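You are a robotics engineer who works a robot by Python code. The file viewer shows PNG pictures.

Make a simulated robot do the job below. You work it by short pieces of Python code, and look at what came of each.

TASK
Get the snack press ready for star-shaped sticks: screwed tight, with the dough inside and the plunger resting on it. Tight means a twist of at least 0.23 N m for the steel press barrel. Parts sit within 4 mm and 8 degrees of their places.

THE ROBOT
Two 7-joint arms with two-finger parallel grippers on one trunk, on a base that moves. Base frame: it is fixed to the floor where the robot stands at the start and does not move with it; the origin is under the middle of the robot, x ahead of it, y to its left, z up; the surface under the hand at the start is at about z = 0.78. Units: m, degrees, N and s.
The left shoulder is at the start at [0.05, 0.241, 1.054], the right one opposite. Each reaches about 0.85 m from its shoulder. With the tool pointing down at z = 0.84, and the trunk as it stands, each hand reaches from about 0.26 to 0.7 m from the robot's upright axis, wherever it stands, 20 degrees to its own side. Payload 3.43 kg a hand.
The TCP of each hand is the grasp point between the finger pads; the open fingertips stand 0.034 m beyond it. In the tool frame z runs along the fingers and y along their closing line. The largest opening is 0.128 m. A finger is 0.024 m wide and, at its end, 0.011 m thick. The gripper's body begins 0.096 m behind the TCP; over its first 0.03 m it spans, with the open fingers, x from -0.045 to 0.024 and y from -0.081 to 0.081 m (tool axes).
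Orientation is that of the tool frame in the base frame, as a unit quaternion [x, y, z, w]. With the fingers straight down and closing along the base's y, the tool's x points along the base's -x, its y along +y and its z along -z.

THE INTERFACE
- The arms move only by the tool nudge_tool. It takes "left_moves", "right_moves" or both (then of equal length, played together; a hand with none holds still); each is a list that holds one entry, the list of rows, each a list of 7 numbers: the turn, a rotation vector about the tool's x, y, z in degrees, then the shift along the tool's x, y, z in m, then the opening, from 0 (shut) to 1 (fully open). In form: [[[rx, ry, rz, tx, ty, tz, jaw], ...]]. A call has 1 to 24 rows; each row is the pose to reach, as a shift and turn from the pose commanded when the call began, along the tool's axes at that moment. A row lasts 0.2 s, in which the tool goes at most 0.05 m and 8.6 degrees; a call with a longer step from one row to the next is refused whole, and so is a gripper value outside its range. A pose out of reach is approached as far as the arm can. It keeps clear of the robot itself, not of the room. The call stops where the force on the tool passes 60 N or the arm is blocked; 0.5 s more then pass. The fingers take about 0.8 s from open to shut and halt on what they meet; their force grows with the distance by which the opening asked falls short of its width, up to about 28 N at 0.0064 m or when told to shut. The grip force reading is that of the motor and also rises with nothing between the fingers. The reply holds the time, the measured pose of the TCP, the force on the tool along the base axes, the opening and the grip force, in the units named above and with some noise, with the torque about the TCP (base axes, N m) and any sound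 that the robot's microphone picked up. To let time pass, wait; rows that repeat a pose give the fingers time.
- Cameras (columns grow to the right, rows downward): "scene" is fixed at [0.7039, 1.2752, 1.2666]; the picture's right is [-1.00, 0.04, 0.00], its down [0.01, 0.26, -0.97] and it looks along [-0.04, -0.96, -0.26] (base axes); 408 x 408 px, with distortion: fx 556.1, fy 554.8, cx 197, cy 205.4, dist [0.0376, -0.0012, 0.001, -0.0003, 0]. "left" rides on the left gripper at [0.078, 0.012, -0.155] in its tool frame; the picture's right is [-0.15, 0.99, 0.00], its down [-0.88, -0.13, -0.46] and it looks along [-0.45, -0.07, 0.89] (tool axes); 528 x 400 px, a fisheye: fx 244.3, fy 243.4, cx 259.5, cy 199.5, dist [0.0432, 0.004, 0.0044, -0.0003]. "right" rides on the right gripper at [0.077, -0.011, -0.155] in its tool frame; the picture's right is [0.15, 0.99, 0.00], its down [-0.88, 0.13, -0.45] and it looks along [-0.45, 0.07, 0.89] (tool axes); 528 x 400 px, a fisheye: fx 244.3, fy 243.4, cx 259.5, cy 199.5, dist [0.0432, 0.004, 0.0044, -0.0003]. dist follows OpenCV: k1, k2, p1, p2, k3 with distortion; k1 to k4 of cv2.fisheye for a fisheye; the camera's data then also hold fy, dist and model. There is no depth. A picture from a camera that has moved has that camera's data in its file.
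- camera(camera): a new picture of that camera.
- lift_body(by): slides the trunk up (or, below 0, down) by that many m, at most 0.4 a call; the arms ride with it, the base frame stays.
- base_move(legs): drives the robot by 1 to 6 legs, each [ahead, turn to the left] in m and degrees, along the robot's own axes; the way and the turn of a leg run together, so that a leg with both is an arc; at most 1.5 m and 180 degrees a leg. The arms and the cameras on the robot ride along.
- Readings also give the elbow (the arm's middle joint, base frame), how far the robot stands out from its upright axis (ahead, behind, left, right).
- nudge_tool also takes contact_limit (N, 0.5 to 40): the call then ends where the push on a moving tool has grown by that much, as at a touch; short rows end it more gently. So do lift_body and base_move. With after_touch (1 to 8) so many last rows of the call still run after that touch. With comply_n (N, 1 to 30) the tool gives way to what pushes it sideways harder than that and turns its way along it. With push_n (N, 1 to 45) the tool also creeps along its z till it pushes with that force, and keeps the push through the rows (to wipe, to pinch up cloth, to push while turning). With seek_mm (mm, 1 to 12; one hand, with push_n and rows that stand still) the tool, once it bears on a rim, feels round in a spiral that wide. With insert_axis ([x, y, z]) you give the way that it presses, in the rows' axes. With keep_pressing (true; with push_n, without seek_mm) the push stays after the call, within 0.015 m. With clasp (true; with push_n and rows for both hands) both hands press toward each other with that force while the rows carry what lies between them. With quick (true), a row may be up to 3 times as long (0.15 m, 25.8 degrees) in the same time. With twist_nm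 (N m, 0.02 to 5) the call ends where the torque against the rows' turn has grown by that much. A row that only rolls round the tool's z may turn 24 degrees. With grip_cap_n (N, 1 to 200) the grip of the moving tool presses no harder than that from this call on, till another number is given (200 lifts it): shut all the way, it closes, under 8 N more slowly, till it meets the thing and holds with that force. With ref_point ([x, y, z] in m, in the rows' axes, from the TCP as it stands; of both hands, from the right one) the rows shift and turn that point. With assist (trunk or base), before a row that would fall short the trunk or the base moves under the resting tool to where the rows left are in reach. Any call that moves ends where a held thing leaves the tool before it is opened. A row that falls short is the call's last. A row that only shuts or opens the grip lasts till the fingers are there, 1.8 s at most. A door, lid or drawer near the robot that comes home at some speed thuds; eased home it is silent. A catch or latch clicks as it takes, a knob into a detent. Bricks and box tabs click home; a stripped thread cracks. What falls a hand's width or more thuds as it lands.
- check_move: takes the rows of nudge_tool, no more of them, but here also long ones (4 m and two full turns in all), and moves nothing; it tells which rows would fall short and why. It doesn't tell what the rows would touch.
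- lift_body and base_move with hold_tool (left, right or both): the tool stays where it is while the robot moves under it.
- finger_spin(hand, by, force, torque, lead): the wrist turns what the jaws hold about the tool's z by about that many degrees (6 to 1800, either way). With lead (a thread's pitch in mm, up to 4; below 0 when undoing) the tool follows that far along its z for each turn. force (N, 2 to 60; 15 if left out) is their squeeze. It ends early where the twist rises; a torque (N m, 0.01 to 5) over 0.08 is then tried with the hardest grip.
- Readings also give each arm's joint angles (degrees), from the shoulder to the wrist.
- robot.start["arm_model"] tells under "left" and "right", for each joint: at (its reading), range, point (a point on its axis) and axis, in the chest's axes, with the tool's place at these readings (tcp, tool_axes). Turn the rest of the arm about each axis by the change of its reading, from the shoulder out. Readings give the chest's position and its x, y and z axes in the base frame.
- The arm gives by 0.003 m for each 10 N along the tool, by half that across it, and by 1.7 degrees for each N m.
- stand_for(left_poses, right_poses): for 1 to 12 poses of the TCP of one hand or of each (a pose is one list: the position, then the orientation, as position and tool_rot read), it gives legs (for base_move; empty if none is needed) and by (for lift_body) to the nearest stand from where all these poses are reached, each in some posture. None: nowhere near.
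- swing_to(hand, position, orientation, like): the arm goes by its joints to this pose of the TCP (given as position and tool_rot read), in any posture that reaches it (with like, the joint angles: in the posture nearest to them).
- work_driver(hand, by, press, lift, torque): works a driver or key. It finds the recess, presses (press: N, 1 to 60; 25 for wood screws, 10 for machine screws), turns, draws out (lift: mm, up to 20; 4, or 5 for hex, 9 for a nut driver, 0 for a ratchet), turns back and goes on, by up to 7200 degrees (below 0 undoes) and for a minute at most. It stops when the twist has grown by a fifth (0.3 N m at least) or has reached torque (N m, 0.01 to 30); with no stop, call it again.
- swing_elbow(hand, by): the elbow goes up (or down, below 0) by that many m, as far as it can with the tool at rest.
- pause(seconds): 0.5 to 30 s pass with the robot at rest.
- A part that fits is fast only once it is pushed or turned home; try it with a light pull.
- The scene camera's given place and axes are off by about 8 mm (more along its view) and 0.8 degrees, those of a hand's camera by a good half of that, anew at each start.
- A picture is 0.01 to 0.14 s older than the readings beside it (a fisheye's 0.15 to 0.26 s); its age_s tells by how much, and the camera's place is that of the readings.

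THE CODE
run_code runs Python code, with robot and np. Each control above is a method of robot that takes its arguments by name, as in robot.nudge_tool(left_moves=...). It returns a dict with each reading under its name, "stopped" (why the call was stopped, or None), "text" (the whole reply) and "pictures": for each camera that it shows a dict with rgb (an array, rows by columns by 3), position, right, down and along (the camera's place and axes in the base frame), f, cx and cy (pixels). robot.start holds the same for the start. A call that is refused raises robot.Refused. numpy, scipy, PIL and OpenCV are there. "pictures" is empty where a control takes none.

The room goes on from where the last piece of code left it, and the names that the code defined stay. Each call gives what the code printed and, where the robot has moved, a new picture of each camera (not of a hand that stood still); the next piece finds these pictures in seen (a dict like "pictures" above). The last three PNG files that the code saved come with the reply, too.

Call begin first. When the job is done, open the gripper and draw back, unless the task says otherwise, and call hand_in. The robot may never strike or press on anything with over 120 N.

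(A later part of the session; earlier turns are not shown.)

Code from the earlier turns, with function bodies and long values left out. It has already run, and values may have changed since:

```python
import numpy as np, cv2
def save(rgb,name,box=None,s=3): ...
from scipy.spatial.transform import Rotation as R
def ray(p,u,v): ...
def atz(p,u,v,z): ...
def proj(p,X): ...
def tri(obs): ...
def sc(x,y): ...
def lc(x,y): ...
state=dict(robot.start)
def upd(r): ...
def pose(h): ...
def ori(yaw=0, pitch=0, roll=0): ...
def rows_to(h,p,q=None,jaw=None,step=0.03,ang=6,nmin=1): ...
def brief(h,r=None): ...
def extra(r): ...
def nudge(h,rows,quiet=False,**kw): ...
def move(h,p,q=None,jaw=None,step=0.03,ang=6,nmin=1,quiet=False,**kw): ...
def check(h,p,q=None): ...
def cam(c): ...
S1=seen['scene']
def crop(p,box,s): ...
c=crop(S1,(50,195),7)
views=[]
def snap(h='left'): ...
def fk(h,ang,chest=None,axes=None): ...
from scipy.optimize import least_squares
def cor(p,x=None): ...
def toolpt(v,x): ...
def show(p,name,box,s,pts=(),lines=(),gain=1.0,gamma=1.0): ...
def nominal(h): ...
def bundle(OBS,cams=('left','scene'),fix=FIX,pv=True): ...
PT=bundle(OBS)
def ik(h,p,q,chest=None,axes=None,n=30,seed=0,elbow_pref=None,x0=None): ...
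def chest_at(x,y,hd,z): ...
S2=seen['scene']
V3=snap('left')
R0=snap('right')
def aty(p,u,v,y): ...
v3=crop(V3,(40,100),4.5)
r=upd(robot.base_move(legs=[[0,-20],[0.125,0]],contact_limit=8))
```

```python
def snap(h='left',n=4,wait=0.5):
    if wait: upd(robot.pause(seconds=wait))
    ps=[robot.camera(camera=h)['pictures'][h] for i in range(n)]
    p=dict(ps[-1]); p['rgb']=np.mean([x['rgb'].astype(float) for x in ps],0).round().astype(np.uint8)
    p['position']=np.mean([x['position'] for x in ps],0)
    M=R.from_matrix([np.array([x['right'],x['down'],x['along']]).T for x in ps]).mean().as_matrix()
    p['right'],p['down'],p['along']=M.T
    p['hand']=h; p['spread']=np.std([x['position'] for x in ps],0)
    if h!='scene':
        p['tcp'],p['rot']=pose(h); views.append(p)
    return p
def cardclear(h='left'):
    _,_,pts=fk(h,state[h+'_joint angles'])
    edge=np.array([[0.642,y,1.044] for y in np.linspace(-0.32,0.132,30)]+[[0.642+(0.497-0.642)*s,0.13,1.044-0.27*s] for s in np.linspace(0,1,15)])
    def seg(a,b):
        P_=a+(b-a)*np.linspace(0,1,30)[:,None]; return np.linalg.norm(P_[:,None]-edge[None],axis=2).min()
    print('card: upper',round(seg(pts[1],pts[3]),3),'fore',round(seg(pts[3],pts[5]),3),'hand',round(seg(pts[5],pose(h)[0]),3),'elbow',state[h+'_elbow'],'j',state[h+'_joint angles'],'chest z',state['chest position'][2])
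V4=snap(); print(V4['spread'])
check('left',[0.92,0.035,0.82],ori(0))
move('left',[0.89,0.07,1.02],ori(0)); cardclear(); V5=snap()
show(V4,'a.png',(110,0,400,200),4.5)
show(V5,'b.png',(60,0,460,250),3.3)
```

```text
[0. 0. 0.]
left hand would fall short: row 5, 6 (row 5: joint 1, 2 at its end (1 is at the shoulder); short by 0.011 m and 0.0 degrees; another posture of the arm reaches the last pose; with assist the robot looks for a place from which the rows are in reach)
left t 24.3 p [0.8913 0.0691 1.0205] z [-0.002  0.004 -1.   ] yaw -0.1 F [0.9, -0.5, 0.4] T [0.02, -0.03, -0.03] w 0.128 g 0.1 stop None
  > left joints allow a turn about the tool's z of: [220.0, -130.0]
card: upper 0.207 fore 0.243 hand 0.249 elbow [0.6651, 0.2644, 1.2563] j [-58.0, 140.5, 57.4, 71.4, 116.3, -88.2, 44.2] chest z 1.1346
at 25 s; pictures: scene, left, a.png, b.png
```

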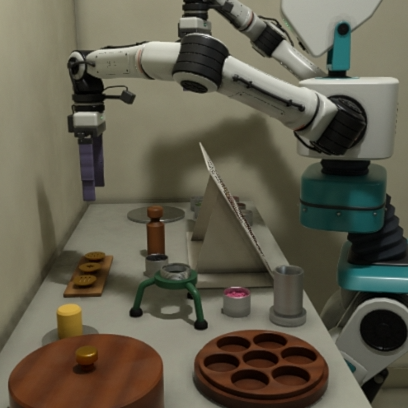

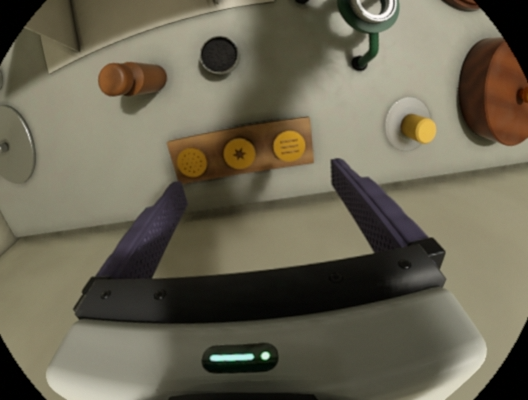

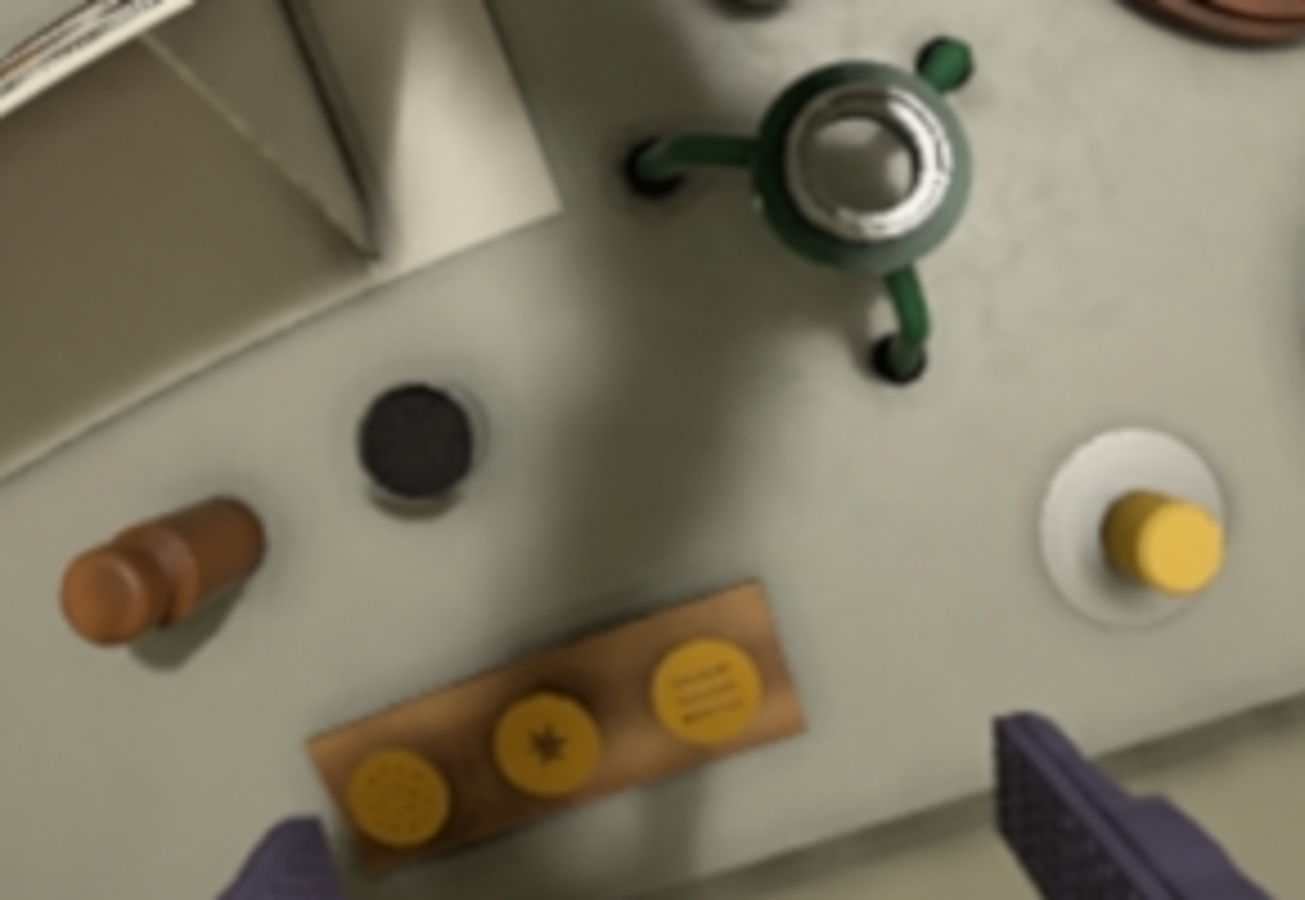

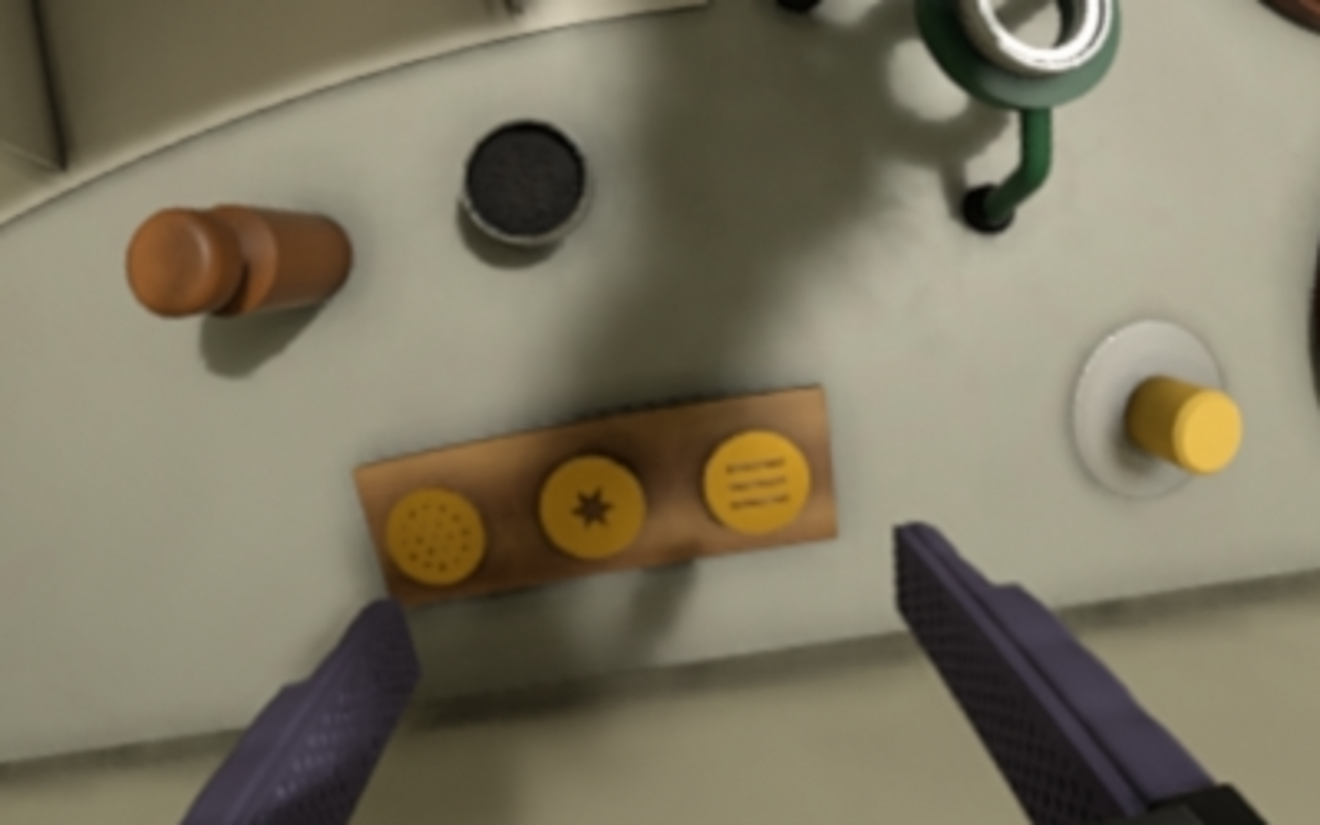

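```python
def snap(h='left',n=3):
    ps=[];T=[];Q=[]
    for i in range(n):
        upd(robot.pause(seconds=0.5))
        ps.append(robot.camera(camera=h)['pictures'][h])
        if h!='scene': T.append(state[h+'_position']);Q.append(state[h+'_tool_rot'])
    p=dict(ps[-1]); p['rgb']=np.mean([x['rgb'].astype(float) for x in ps],0).round().astype(np.uint8)
    p['position']=np.mean([x['position'] for x in ps],0)
    M=R.from_matrix([np.array([x['right'],x['down'],x['along']]).T for x in ps]).mean().as_matrix()
    p['right'],p['down'],p['along']=M.T
    p['hand']=h; p['spread']=np.std([x['position'] for x in ps],0)
    if h!='scene':
        p['tcp'],p['rot']=np.mean(T,0),R.from_quat(Q).mean(); views.append(p)
    return p
V5b=snap(n=5); print(V5b['spread'],V5b['position']-V5['position'])
for nm,p_,q_,x0 in [('disc',[0.92,0.035,0.82],ori(0),[107,36,-130,59,131,-61,40]),('neck',[0.716,0.242,0.89],ori(0),[107,60,-130,100,131,-61,40]),('park',[0.66,0.45,1.15],ori(0),[120,80,-100,90,120,-100,40]),('plunger',[0.77,-0.08,0.89],ori(-70),[107,36,-130,59,131,-61,40]),('dough',[0.907,0.342,0.83],ori(0),[107,36,-130,59,131,-61,40])]:
    for s,e in ik('left',np.array(p_),q_,n=1,x0=np.array(x0,float)): print(nm,s.round(0),e.round(3))
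print(state['left_joint angles'])
for s,e in ik('left',np.array([0.66,0.45,1.15]),ori(0),n=12): print(s.round(0),e.round(3))
```

```text
[0. 0. 0.] [0.     0.     0.0001]
disc [  93.   34. -113.   61.  103.  -73.   45.] [0.702 0.224 1.141]
neck [ 56.  93. -58. 123.  90. -87.  50.] [0.507 0.457 1.144]
park [  39.  131.  -30.   90.  122. -105.   -1.] [0.373 0.43  1.298]
plunger [ 96.  32. -99.  93.  94. -84.  11.] [0.703 0.211 1.158]
dough [  92.   68. -108.   62.   99.  -76.   12.] [0.617 0.386 1.134]
[-57.9, 140.5, 57.4, 71.5, 116.3, -88.2, 44.3]
[ 131.    9.   74.   90. -131.  -97.  -87.] [0.631 0.155 1.339]
[ 30. 141. -36.  90. -48.  95. 172.] [0.367 0.394 1.345]
[  39.  131.  -30.   90.  122. -105.   -1.] [0.373 0.43  1.298]
[153.   7.  93.  90.  27.  83. 110.] [0.549 0.171 1.405]
at 27 s; pictures: scene
```

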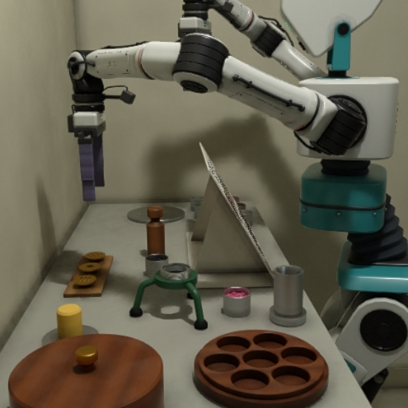

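```python
pk=np.array([0.72,0.46,1.10])
A=ik('left',pk,ori(0),n=1,x0=np.array([-20,120,30,90,120,-100,20.]),elbow_pref=np.array([0.45,0.45,1.26]))
B=ik('left',pk,ori(0),n=1,x0=np.array([130,65,-120,90,120,-100,20.]),elbow_pref=np.array([0.5,0.45,1.22]))
print(A,B)
for s in np.linspace(0,1,7):
    p,q,pts=fk('left',A[0][0]*(1-s)+B[0][0]*s); print(p,q.apply([0,0,1]),pts[3])
check('left',pk,ori(0))
```

```text
[(array([  35.6184,  117.8399,  -26.3588,   83.9037,  111.5227, -103.99  ,    1.8977]), array([0.4302, 0.4509, 1.2563]))] [(array([  48.032 ,  107.7898,  -25.0964,   83.9001,  100.1887, -115.    ,    5.2087]), array([0.449 , 0.4648, 1.206 ]))]
[0.72 0.46 1.1 ] [-0. -0. -1.] [0.4302 0.4509 1.2563]
[0.7193 0.4605 1.0994] [-0.0014 -0.0015 -1.    ] [0.4321 0.4543 1.2475]
[0.7189 0.4609 1.099 ] [-0.0023 -0.0023 -1.    ] [0.4346 0.4573 1.2388]
[0.7188 0.461  1.0988] [-0.0026 -0.0025 -1.    ] [0.4375 0.4598 1.2302]
[0.7189 0.4608 1.0989] [-0.0023 -0.0022 -1.    ] [0.4408 0.4619 1.2219]
[0.7194 0.4605 1.0993] [-0.0015 -0.0013 -1.    ] [0.4447 0.4636 1.2138]
[0.72 0.46 1.1 ] [-0.  0. -1.] [0.449  0.4648 1.206 ]
every row is in reach
at 27 s; pictures: scene
```

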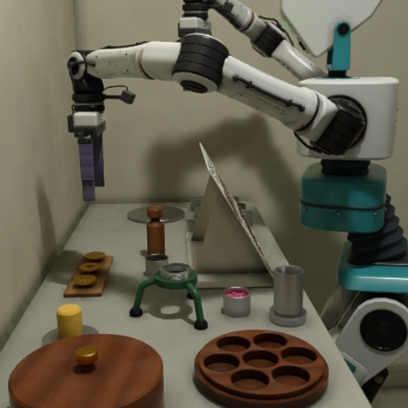

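```python
move('left',[0.78,0.3,1.04],ori(0)); cardclear(); V6=snap(n=2)
move('left',[0.70,0.44,1.0],ori(0)); cardclear()
r=upd(robot.swing_elbow(hand='left',by=-0.08)); extra(r); cardclear(); brief('left')
V7=snap(n=2)
check('left',[0.89,0.07,0.98],ori(0))
```

```text
left t 29.6 p [0.7788 0.2986 1.0383] z [ 0.006 -0.008 -1.   ] yaw 0.2 F [-0.2, 0.0, 0.1] T [0.01, 0.01, 0.04] w 0.128 g 0.0 stop None
  > left joints allow a turn about the tool's z of: [200.0, -130.0]
card: upper 0.255 fore 0.296 hand 0.216 elbow [0.5348, 0.4468, 1.1752] j [-28.2, 96.3, 49.1, 99.2, 99.3, -108.9, 35.0] chest z 1.1335
left t 33.4 p [0.6976 0.4415 1.0015] z [ 0.  0. -1.] yaw -0.2 F [0.0, -0.5, -0.3] T [-0.01, 0.03, 0.01] w 0.128 g 0.1 stop None
  > left joints allow a turn about the tool's z of: [180.0, -190.0]
card: upper 0.261 fore 0.368 hand 0.315 elbow [0.3974, 0.4523, 1.2489] j [44.4, 122.0, -49.2, 100.7, 112.0, -85.9, 5.9] chest z 1.1333
card: upper 0.261 fore 0.364 hand 0.314 elbow [0.4087, 0.4771, 1.1757] j [73.0, 112.6, -61.0, 100.8, 99.0, -101.7, 10.4] chest z 1.1334
left t 34.8 p [0.6976 0.4411 1.0019] z [ 0.  0. -1.] yaw -0.2 F [-0.4, 0.2, -0.3] T [-0.01, 0.01, 0.0] w 0.128 g 0.1 stop None
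every row is in reach
at 36 s; pictures: scene, left
```

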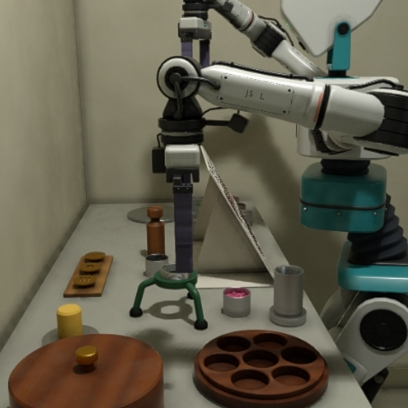

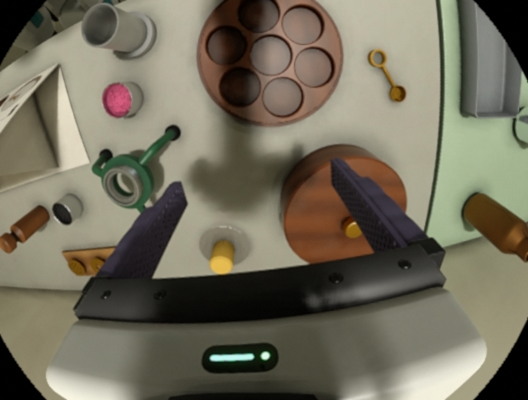

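```python
move('left',[0.72,0.30,0.97],ori(0)); cardclear(); V8=snap(n=2)
move('left',[0.716,0.242,0.93],ori(0)); cardclear(); V9=snap(n=3)
u=proj(cor(V9),PT['neck'])[0].astype(int)
show(V9,'a.png',(u[0]-60,u[1]-55,u[0]+60,u[1]+55),9)
u=proj(cor(V8),PT['neck'])[0].astype(int)
show(V8,'b.png',(u[0]-60,u[1]-55,u[0]+60,u[1]+55),9)
```

```text
left t 37.3 p [0.7214 0.3    0.9699] z [ 0.002  0.002 -1.   ] yaw -0.2 F [0.5, 0.3, 0.9] T [-0.07, -0.01, -0.01] w 0.128 g 0.2 stop None
  > left joints allow a turn about the tool's z of: [210.0, -130.0]
card: upper 0.26 fore 0.247 hand 0.186 elbow [0.4792, 0.4651, 1.1506] j [69.1, 98.7, -56.7, 115.5, 98.3, -100.1, 38.1] chest z 1.1303
left t 39.4 p [0.7146 0.2408 0.9285] z [ 0.  0. -1.] yaw -0.2 F [0.1, 0.6, 0.1] T [0.04, 0.0, -0.03] w 0.128 g 0.1 stop None
  > left joints allow a turn about the tool's z of: [220.0, -120.0]
card: upper 0.257 fore 0.18 hand 0.131 elbow [0.507, 0.4585, 1.1387] j [65.4, 92.9, -59.0, 122.4, 94.5, -94.8, 49.7] chest z 1.1303
at 41 s; pictures: scene, left, a.png, b.png
```

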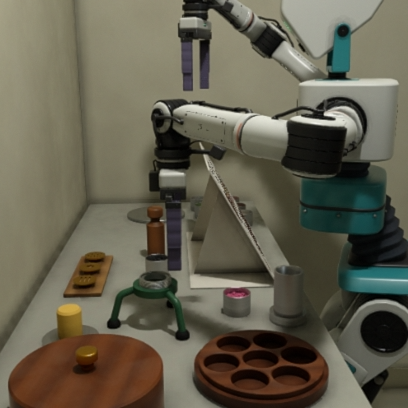

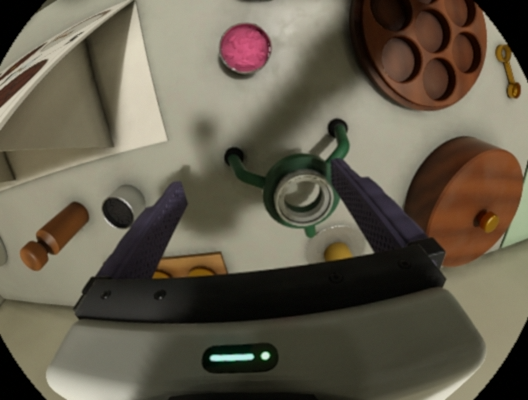

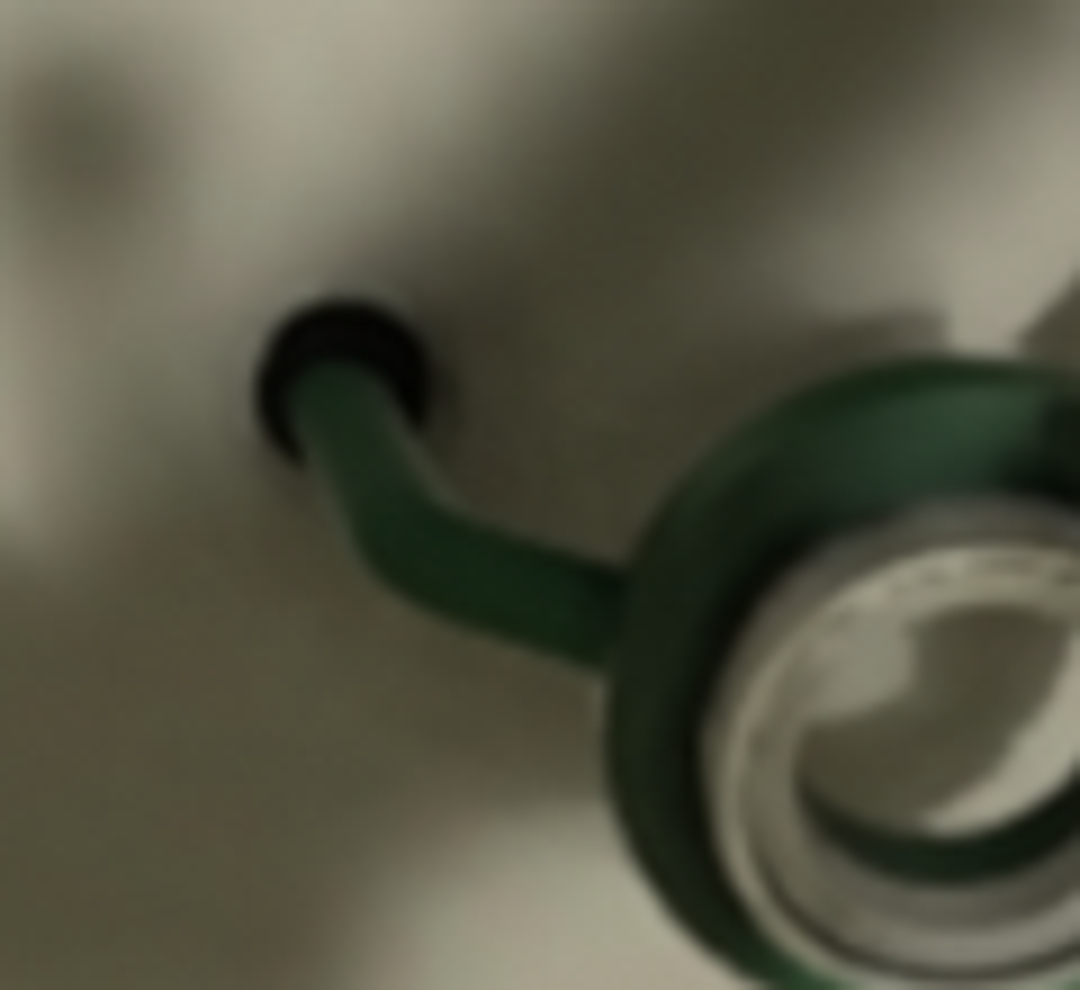

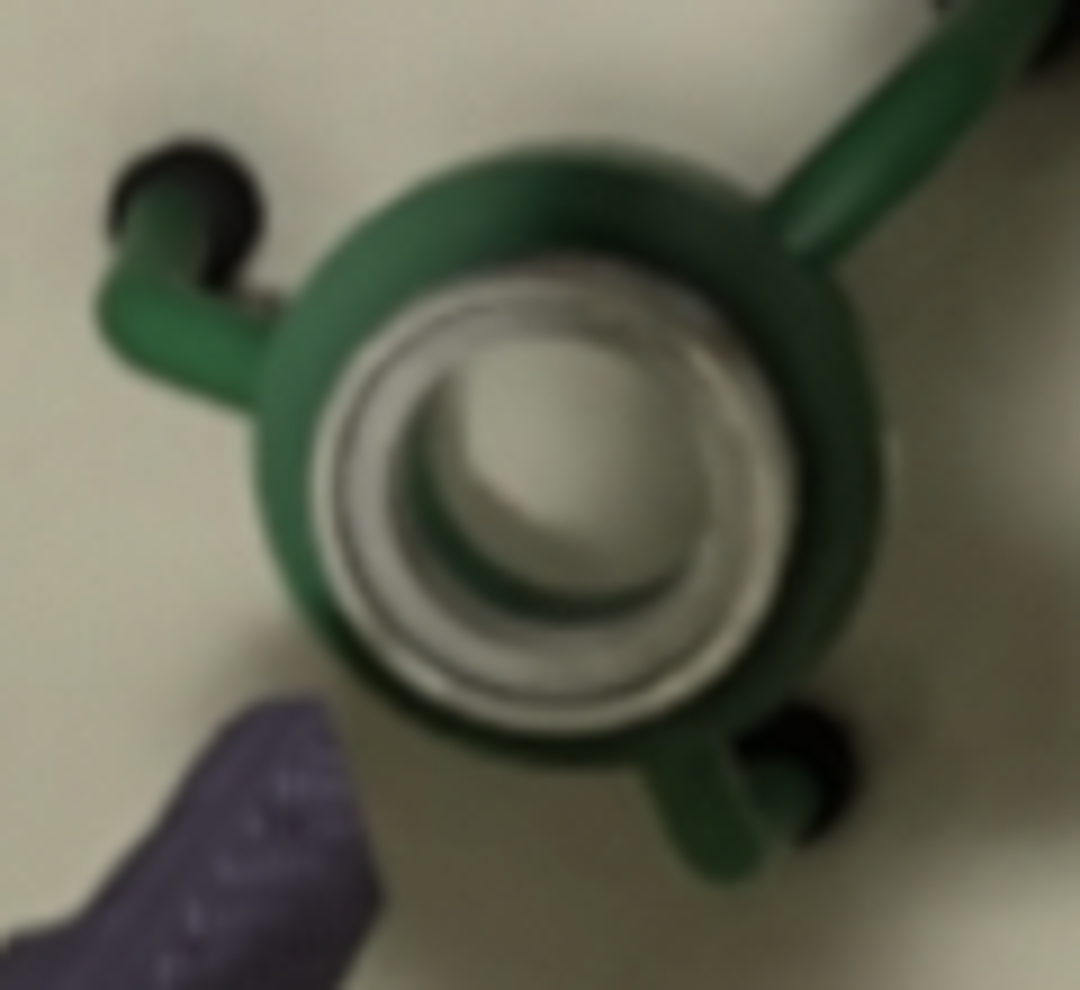

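```python
S3=snap('scene',n=2)
move('left',[0.74,0.29,0.98],ori(0)); cardclear(); V10=snap(n=2)
S4=snap('scene',n=2)
print(np.abs(S4['rgb'][270:].astype(int)-S3['rgb'][270:]).mean())
im=np.concatenate([S1['rgb'][190:408,0:340],S4['rgb'][190:408,0:340]],0)
save(im,'a.png',None,3)
show(V10,'b.png',(170,90,340,240),7)
print(atz(cor(V9),303,197,0.862),atz(cor(V8),*proj(cor(V8),PT['neck'])[0],0.862))
```

```text
left t 43.0 p [0.7431 0.2916 0.9789] z [-0.    -0.004 -1.   ] yaw -0.3 F [-0.4, 0.0, -0.1] T [0.0, -0.02, 0.01] w 0.128 g 0.0 stop None
  > left joints allow a turn about the tool's z of: [210.0, -130.0]
card: upper 0.258 fore 0.254 hand 0.189 elbow [0.5021, 0.459, 1.1412] j [68.8, 93.6, -53.6, 111.2, 97.1, -103.5, 38.5] chest z 1.1303
3.9617670739793502
[0.7528 0.2844 0.862 ] [0.7165 0.2423 0.862 ]
at 45 s; pictures: scene, left, a.png, b.png
```

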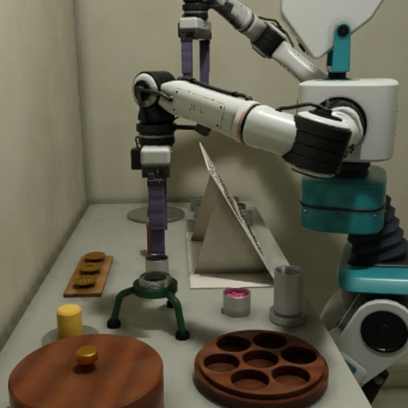

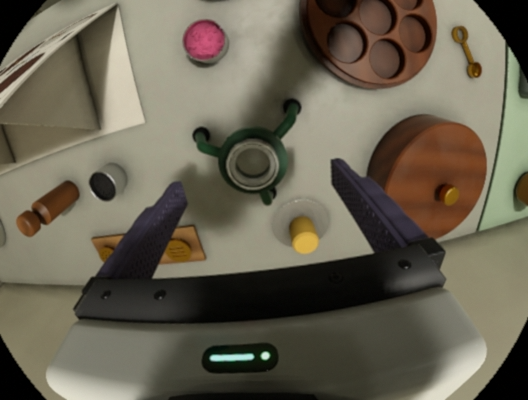

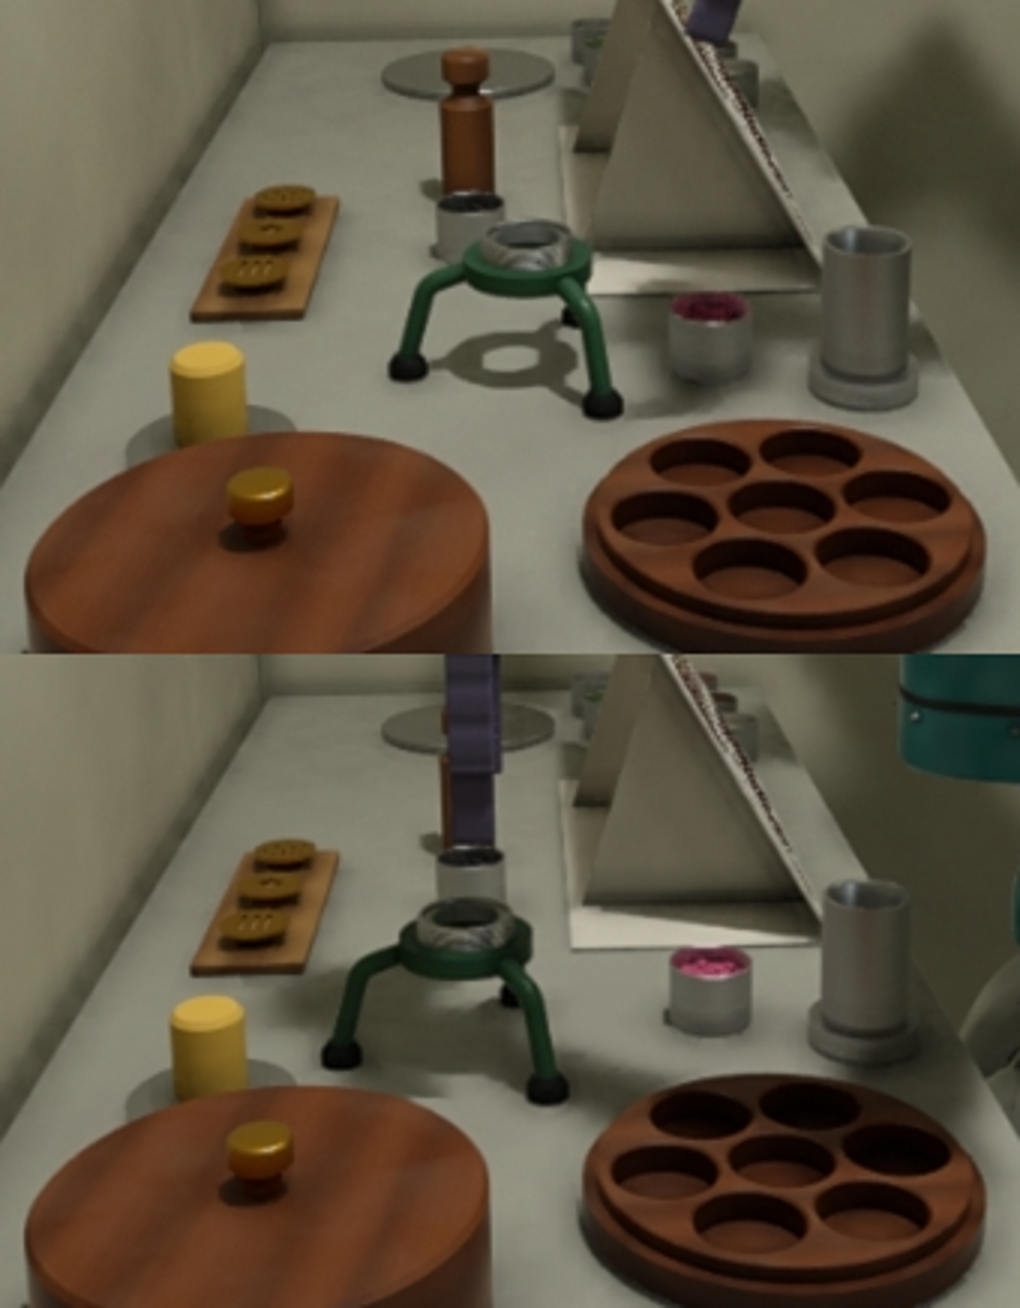

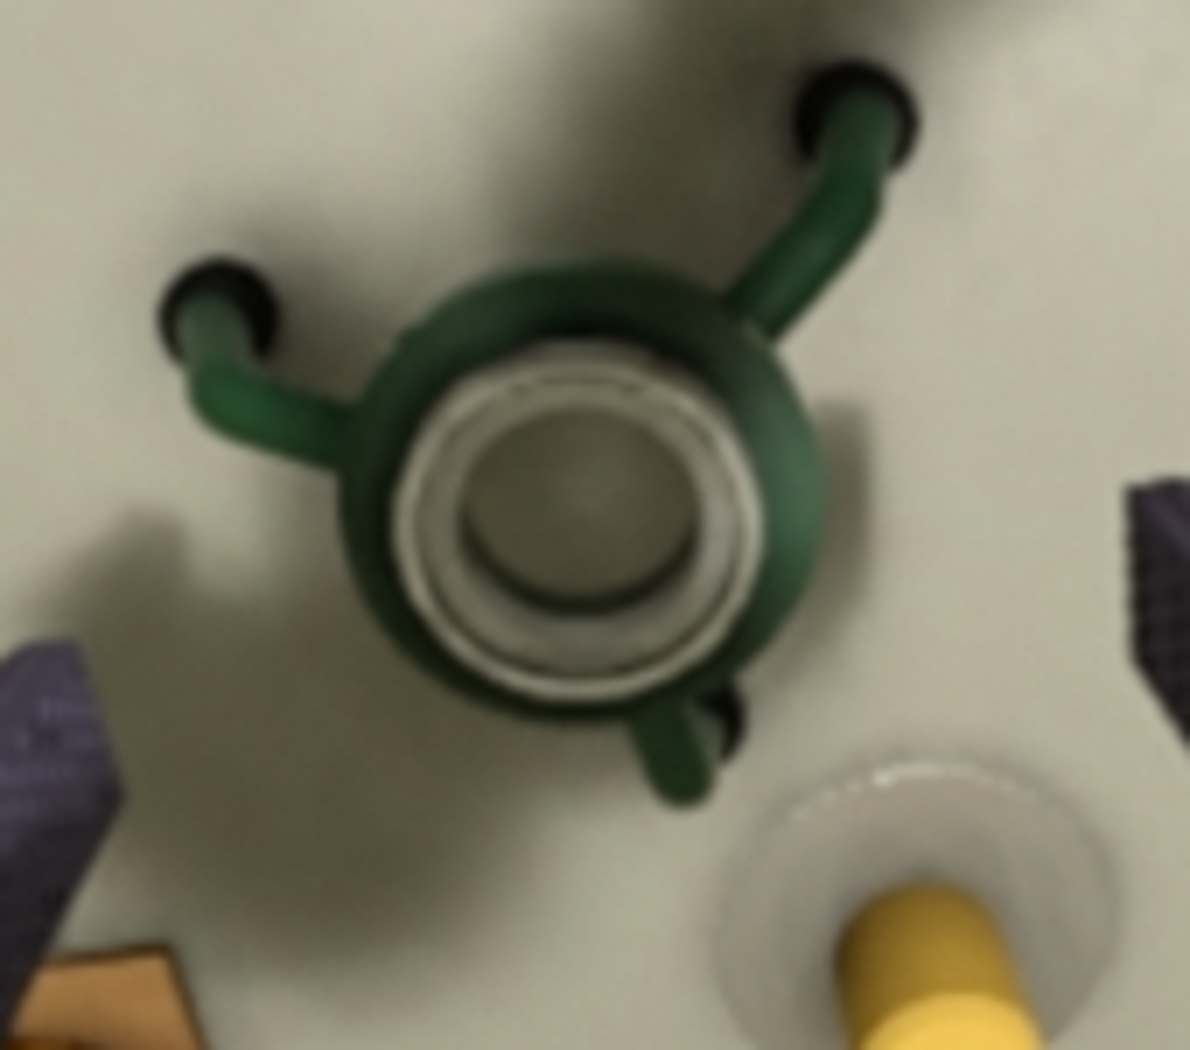

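```python
from scipy.ndimage import map_coordinates, gaussian_filter
def circ(c,r,th=None,n=None):
    if th is None: th=np.linspace(0,2*np.pi,72,endpoint=False)
    pts=np.stack([r*np.cos(th),r*np.sin(th),0*th],1)
    return np.array(c)+pts
def chan(p,mode):
    a=p['rgb'].astype(float)
    if mode=='gray': return a.mean(2)
    if mode=='yel': return (a[...,0]+a[...,1])/2-a[...,2]
    if mode=='G': return a[...,1]
    if mode=='B': return a[...,2]
    if mode=='grn': return a[...,1]-(a[...,0]+a[...,2])/2
    if mode=='red': return a[...,0]-(a[...,1]+a[...,2])/2
def edges(p,c,r,mode='gray',sign=-1,w=2.5,arc=(0,360),thr=2.0,pc=None):
    # sign -1: value falls going outward; +1 rises; 0 either; 'ridge'/'valley' for thin lines
    pc=pc or cor(p); th=np.radians(np.arange(arc[0],arc[1],5.))
    u=proj(pc,circ(c,r,th)); u2=proj(pc,circ(c,r,th+0.01)); uo=proj(pc,circ(c,r*1.02,th))
    t=u2-u; t/=np.linalg.norm(t,axis=1)[:,None]; nrm=np.c_[t[:,1],-t[:,0]]; nrm*=np.sign(((uo-u)*nrm).sum(1))[:,None]
    im=gaussian_filter(chan(p,mode),0.5); s=np.arange(-w-0.5,w+0.501,0.1); out=[]
    for ui,ni,ti in zip(u,nrm,th):
        if not(4<ui[0]<im.shape[1]-5 and 4<ui[1]<im.shape[0]-5): continue
        xy=ui+s[:,None]*ni; v=map_coordinates(im,[xy[:,1],xy[:,0]],order=3,prefilter=False)
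        if sign in('ridge','valley'):
            g=-(v[10:]+v[:-10]-2*v[5:-5])*4*(1 if sign=='ridge' else -1)
        else:
            g=(v[10:]-v[:-10]); g=np.abs(g) if sign==0 else g*sign
        k=np.argmax(g)
        if 0<k<len(g)-1 and g[k]>thr: out.append(ui+s[k+5]*ni)
    return np.array(out).reshape(-1,2)
def rays(p,uv):
    K=np.array([[p['f'],0,p['cx']],[0,p['fy'],p['cy']],[0,0,1.]]); pt=np.array(uv,float).reshape(-1,1,2)
    n=(cv2.fisheye.undistortPoints(pt,K,np.array(p['dist'],float)) if p['model']=='fisheye' else cv2.undistortPoints(pt,K,np.array(p['dist'],float)))[:,0]
    return np.c_[n,np.ones(len(n))]
def cres(pc,n,c,r):
    d=n@np.array([pc['right'],pc['down'],pc['along']]); o=pc['position']
    X=o+d*((c[2]-o[2])/d[:,2])[:,None]
    return (np.linalg.norm(X[:,:2]-c[:2],axis=1)-r)
def fit1(p,c,r,fixr=False,it=3,**kw):
    c=np.array(c,float); pc=cor(p); w=kw.pop('w',3)
    for i in range(it):
        e=edges(p,c,r,w=w if i==0 else min(w,1.8),**kw)
        if len(e)<8: return c,r,e,9
        n=rays(p,e)
        s=least_squares(lambda x:cres(pc,n,np.r_[x[:2],c[2]],r if fixr else x[2])*1000,np.r_[c[:2],r],loss='cauchy',f_scale=0.3,x_scale=0.001)
        c=np.r_[s.x[:2],c[2]]; r=r if fixr else s.x[2]
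    return c,r,e[np.abs(s.fun)<0.7],np.median(np.abs(s.fun))
for nm,v in [('V4',V4),('V5',V5b),('V6',V6)]:
    for d in ('d1','d2','d3'):
        c_,r_,e,m=fit1(v,PT[d],0.025,mode='yel',w=4); print(nm,d,c_,round(r_,4),len(e),round(m,2))
for nm,v,c0 in [('V3',V3,PT['neck']),('V4',V4,PT['neck']),('V6',V6,PT['neck']),('V8',V8,PT['neck']),('V9',V9,[0.7528,0.2844,0.862]),('V10',V10,[0.7528,0.2844,0.862])]:
    c_,r_,e,m=fit1(v,c0,0.0275,sign='ridge',w=3); print(nm,'rim',c_,round(r_,4),len(e),round(m,2))
show(V10,'a.png',(210,120,295,205),12,lines=[(e,'red')])
c_,r_,e,m=fit1(V5b,PT['d2'],0.025,mode='yel',w=4)
show(V5b,'b.png',(210,125,270,185),14,lines=[(e,'red')])
```

```text
V4 d1 [0.9148 0.1174 0.7926] 0.0251 72 0.02
V4 d2 [0.9155 0.0364 0.7927] 0.0252 70 0.2
V4 d3 [ 0.9162 -0.0442  0.7936] 0.0253 68 0.21
V5 d1 [0.9156 0.1188 0.7926] 0.0254 72 0.01
V5 d2 [0.9164 0.0373 0.7927] 0.0254 72 0.15
V5 d3 [ 0.9172 -0.0439  0.7936] 0.0253 72 0.14
V6 d1 [0.9129 0.1098 0.7926] 0.0317 21 0.19
V6 d2 [0.9284 0.0424 0.7927] 0.0377 13 0.2
V6 d3 [ 0.9191 -0.0444  0.7936] 0.0266 30 0.83
V3 rim [0.7156 0.2421 0.8623] 0.0288 61 0.23
V4 rim [0.7124 0.24   0.8623] 0.0259 35 0.59
V6 rim [0.7141 0.2419 0.8623] 0.0288 72 0.12
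V8 rim [0.717  0.2411 0.8623] 0.0289 69 0.13
V9 rim [0.7545 0.2849 0.862 ] 0.0258 48 0.26
V10 rim [0.7555 0.2842 0.862 ] 0.0289 72 0.13
at 45 s; pictures: a.png, b.png
```

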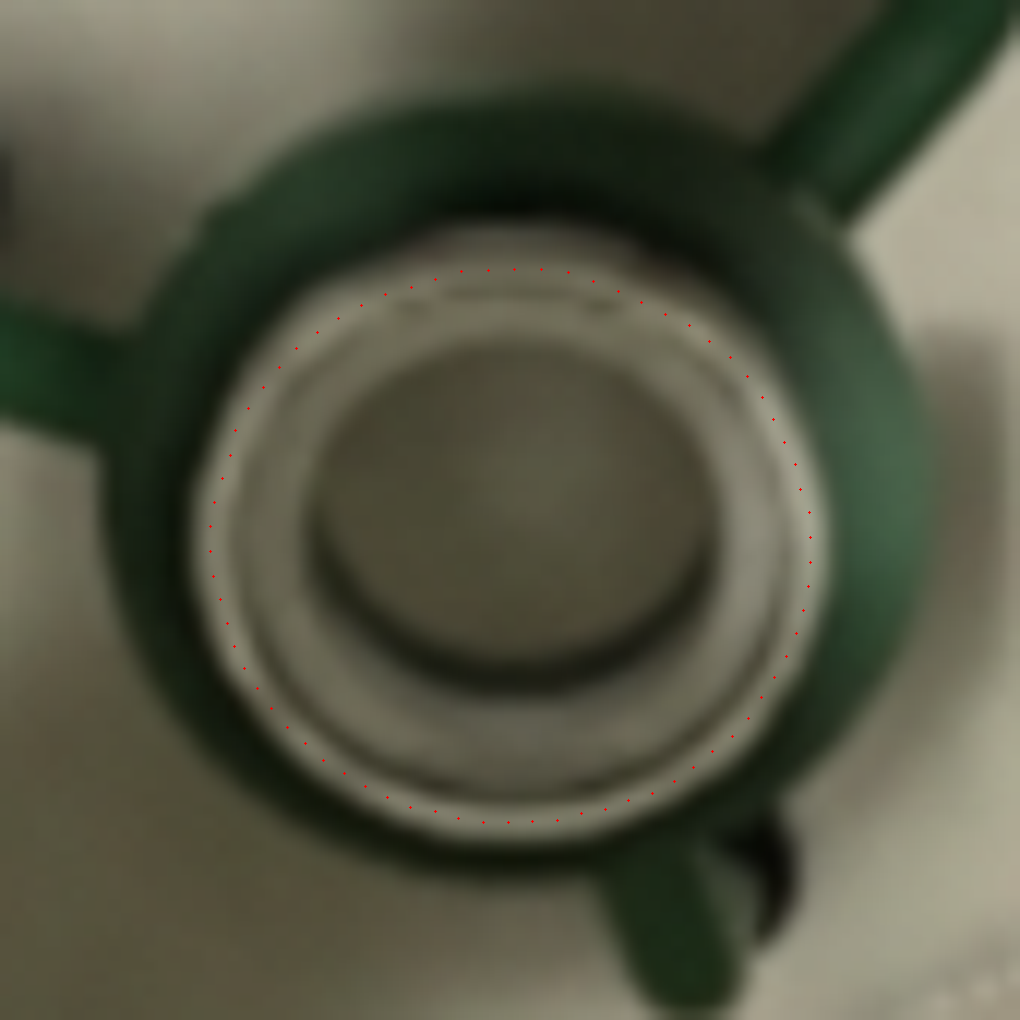

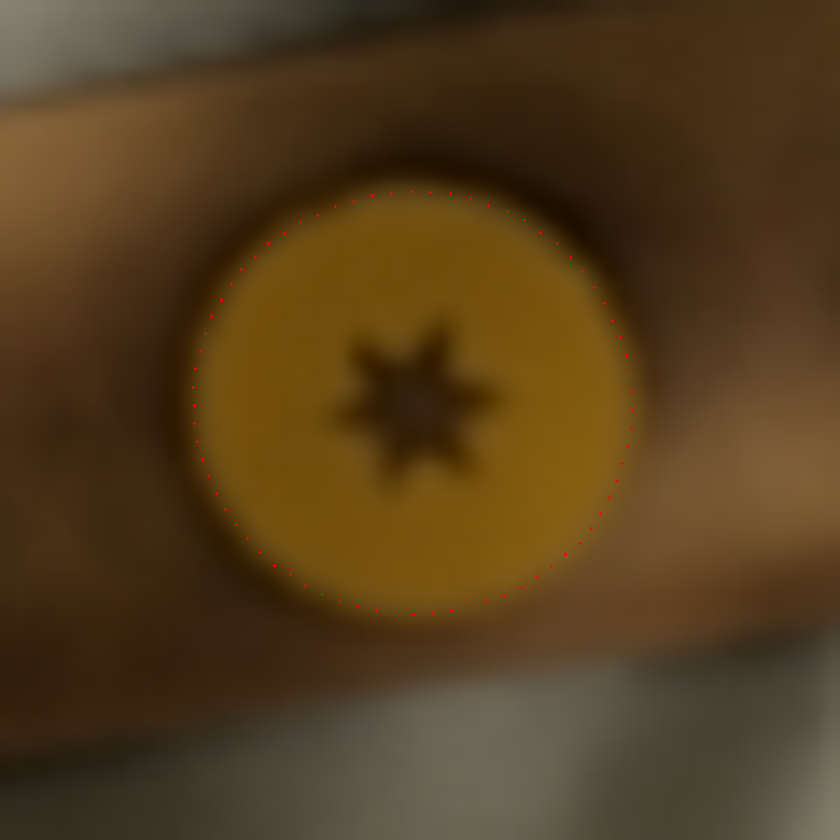

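```python
NK=np.array([0.7555,0.2842,0.862])
move('left',[0.755,0.284,0.94],ori(-60)); cardclear(); V11=snap(n=1)
move('left',[0.755,0.284,0.94],ori(-120)); cardclear(); V12=snap(n=1)
move('left',[0.755,0.284,0.94],ori(0),quiet=True); V13=snap(n=1)
move('left',[0.755,0.284,0.94],ori(60)); cardclear(); V14=snap(n=1)
move('left',[0.755,0.284,0.96],ori(0))
for nm,v in [('V9',V9),('V10',V10),('V11',V11),('V12',V12),('V13',V13),('V14',V14)]:
    c_,r_,e,m=fit1(v,NK,0.0289,sign='ridge',w=2); print(nm,'rim',c_,round(r_,4),len(e),round(m,2), v['rot'].inv().apply(v['position']-v['tcp']),v['rot'].inv().apply(v['along']))
save(np.concatenate([np.concatenate([V11['rgb'],V12['rgb']],1),np.concatenate([V13['rgb'],V14['rgb']],1)],0),'a.png',None,1.3)
```

```text
left t 47.4 p [0.7537 0.2838 0.9409] z [-0.001 -0.002 -1.   ] yaw -60.0 F [0.0, -0.4, 0.6] T [-0.02, 0.01, 0.03] w 0.128 g 0.1 stop None
  > left joints allow a turn about the tool's z of: [150.0, -190.0]
card: upper 0.256 fore 0.231 hand 0.189 elbow [0.511, 0.4583, 1.1373] j [63.8, 92.2, -55.5, 110.8, 94.0, -97.4, -20.9] chest z 1.1303
left t 50.5 p [0.7536 0.2837 0.9405] z [ 0.004  0.005 -1.   ] yaw -120.0 F [0.3, 0.5, -0.9] T [-0.04, 0.0, 0.0] w 0.128 g 0.1 stop None
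  > left joints allow a turn about the tool's z of: [90.0, -250.0]
card: upper 0.256 fore 0.23 hand 0.188 elbow [0.511, 0.4583, 1.1373] j [61.9, 92.2, -53.8, 111.1, 93.5, -97.2, -80.7] chest z 1.1303
left t 58.4 p [0.755  0.2859 0.9395] z [ 0.002 -0.003 -1.   ] yaw 60.3 F [-0.2, -0.3, -0.3] T [-0.05, 0.02, -0.05] w 0.128 g 0.1 stop None
  > left joints allow a turn about the tool's z of: [270.0, -70.0]
card: upper 0.257 fore 0.232 hand 0.191 elbow [0.5109, 0.4575, 1.1411] j [56.4, 92.7, -48.8, 110.7, 94.2, -96.4, 99.0] chest z 1.1303
left t 61.6 p [0.7552 0.2821 0.9594] z [-0.002  0.004 -1.   ] yaw -0.2 F [-0.2, 1.0, -0.1] T [0.01, 0.0, -0.01] w 0.128 g 0.0 stop None
  > left joints allow a turn about the tool's z of: [210.0, -130.0]
V9 rim [0.7578 0.2858 0.862 ] 0.029 72 0.12 [ 0.0766  0.0122 -0.1564] [-0.4507 -0.0654  0.8903]
V10 rim [0.7555 0.2842 0.862 ] 0.0289 72 0.13 [ 0.0778  0.012  -0.1554] [-0.4503 -0.0668  0.8904]
V11 rim [0.7532 0.283  0.862 ] 0.0289 64 0.19 [ 0.0791  0.0121 -0.1555] [-0.452  -0.0667  0.8895]
V12 rim [0.7512 0.2822 0.862 ] 0.0289 27 0.11 [ 0.0776  0.0124 -0.1557] [-0.4498 -0.0657  0.8907]
V13 rim [0.756  0.2848 0.862 ] 0.029 69 0.11 [ 0.0769  0.0129 -0.1555] [-0.4503 -0.0656  0.8905]
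V14 rim [0.754  0.2843 0.862 ] 0.0277 28 0.5 [ 0.0781  0.0126 -0.1572] [-0.4516 -0.0668  0.8897]
at 62 s; pictures: scene, left, a.png
```

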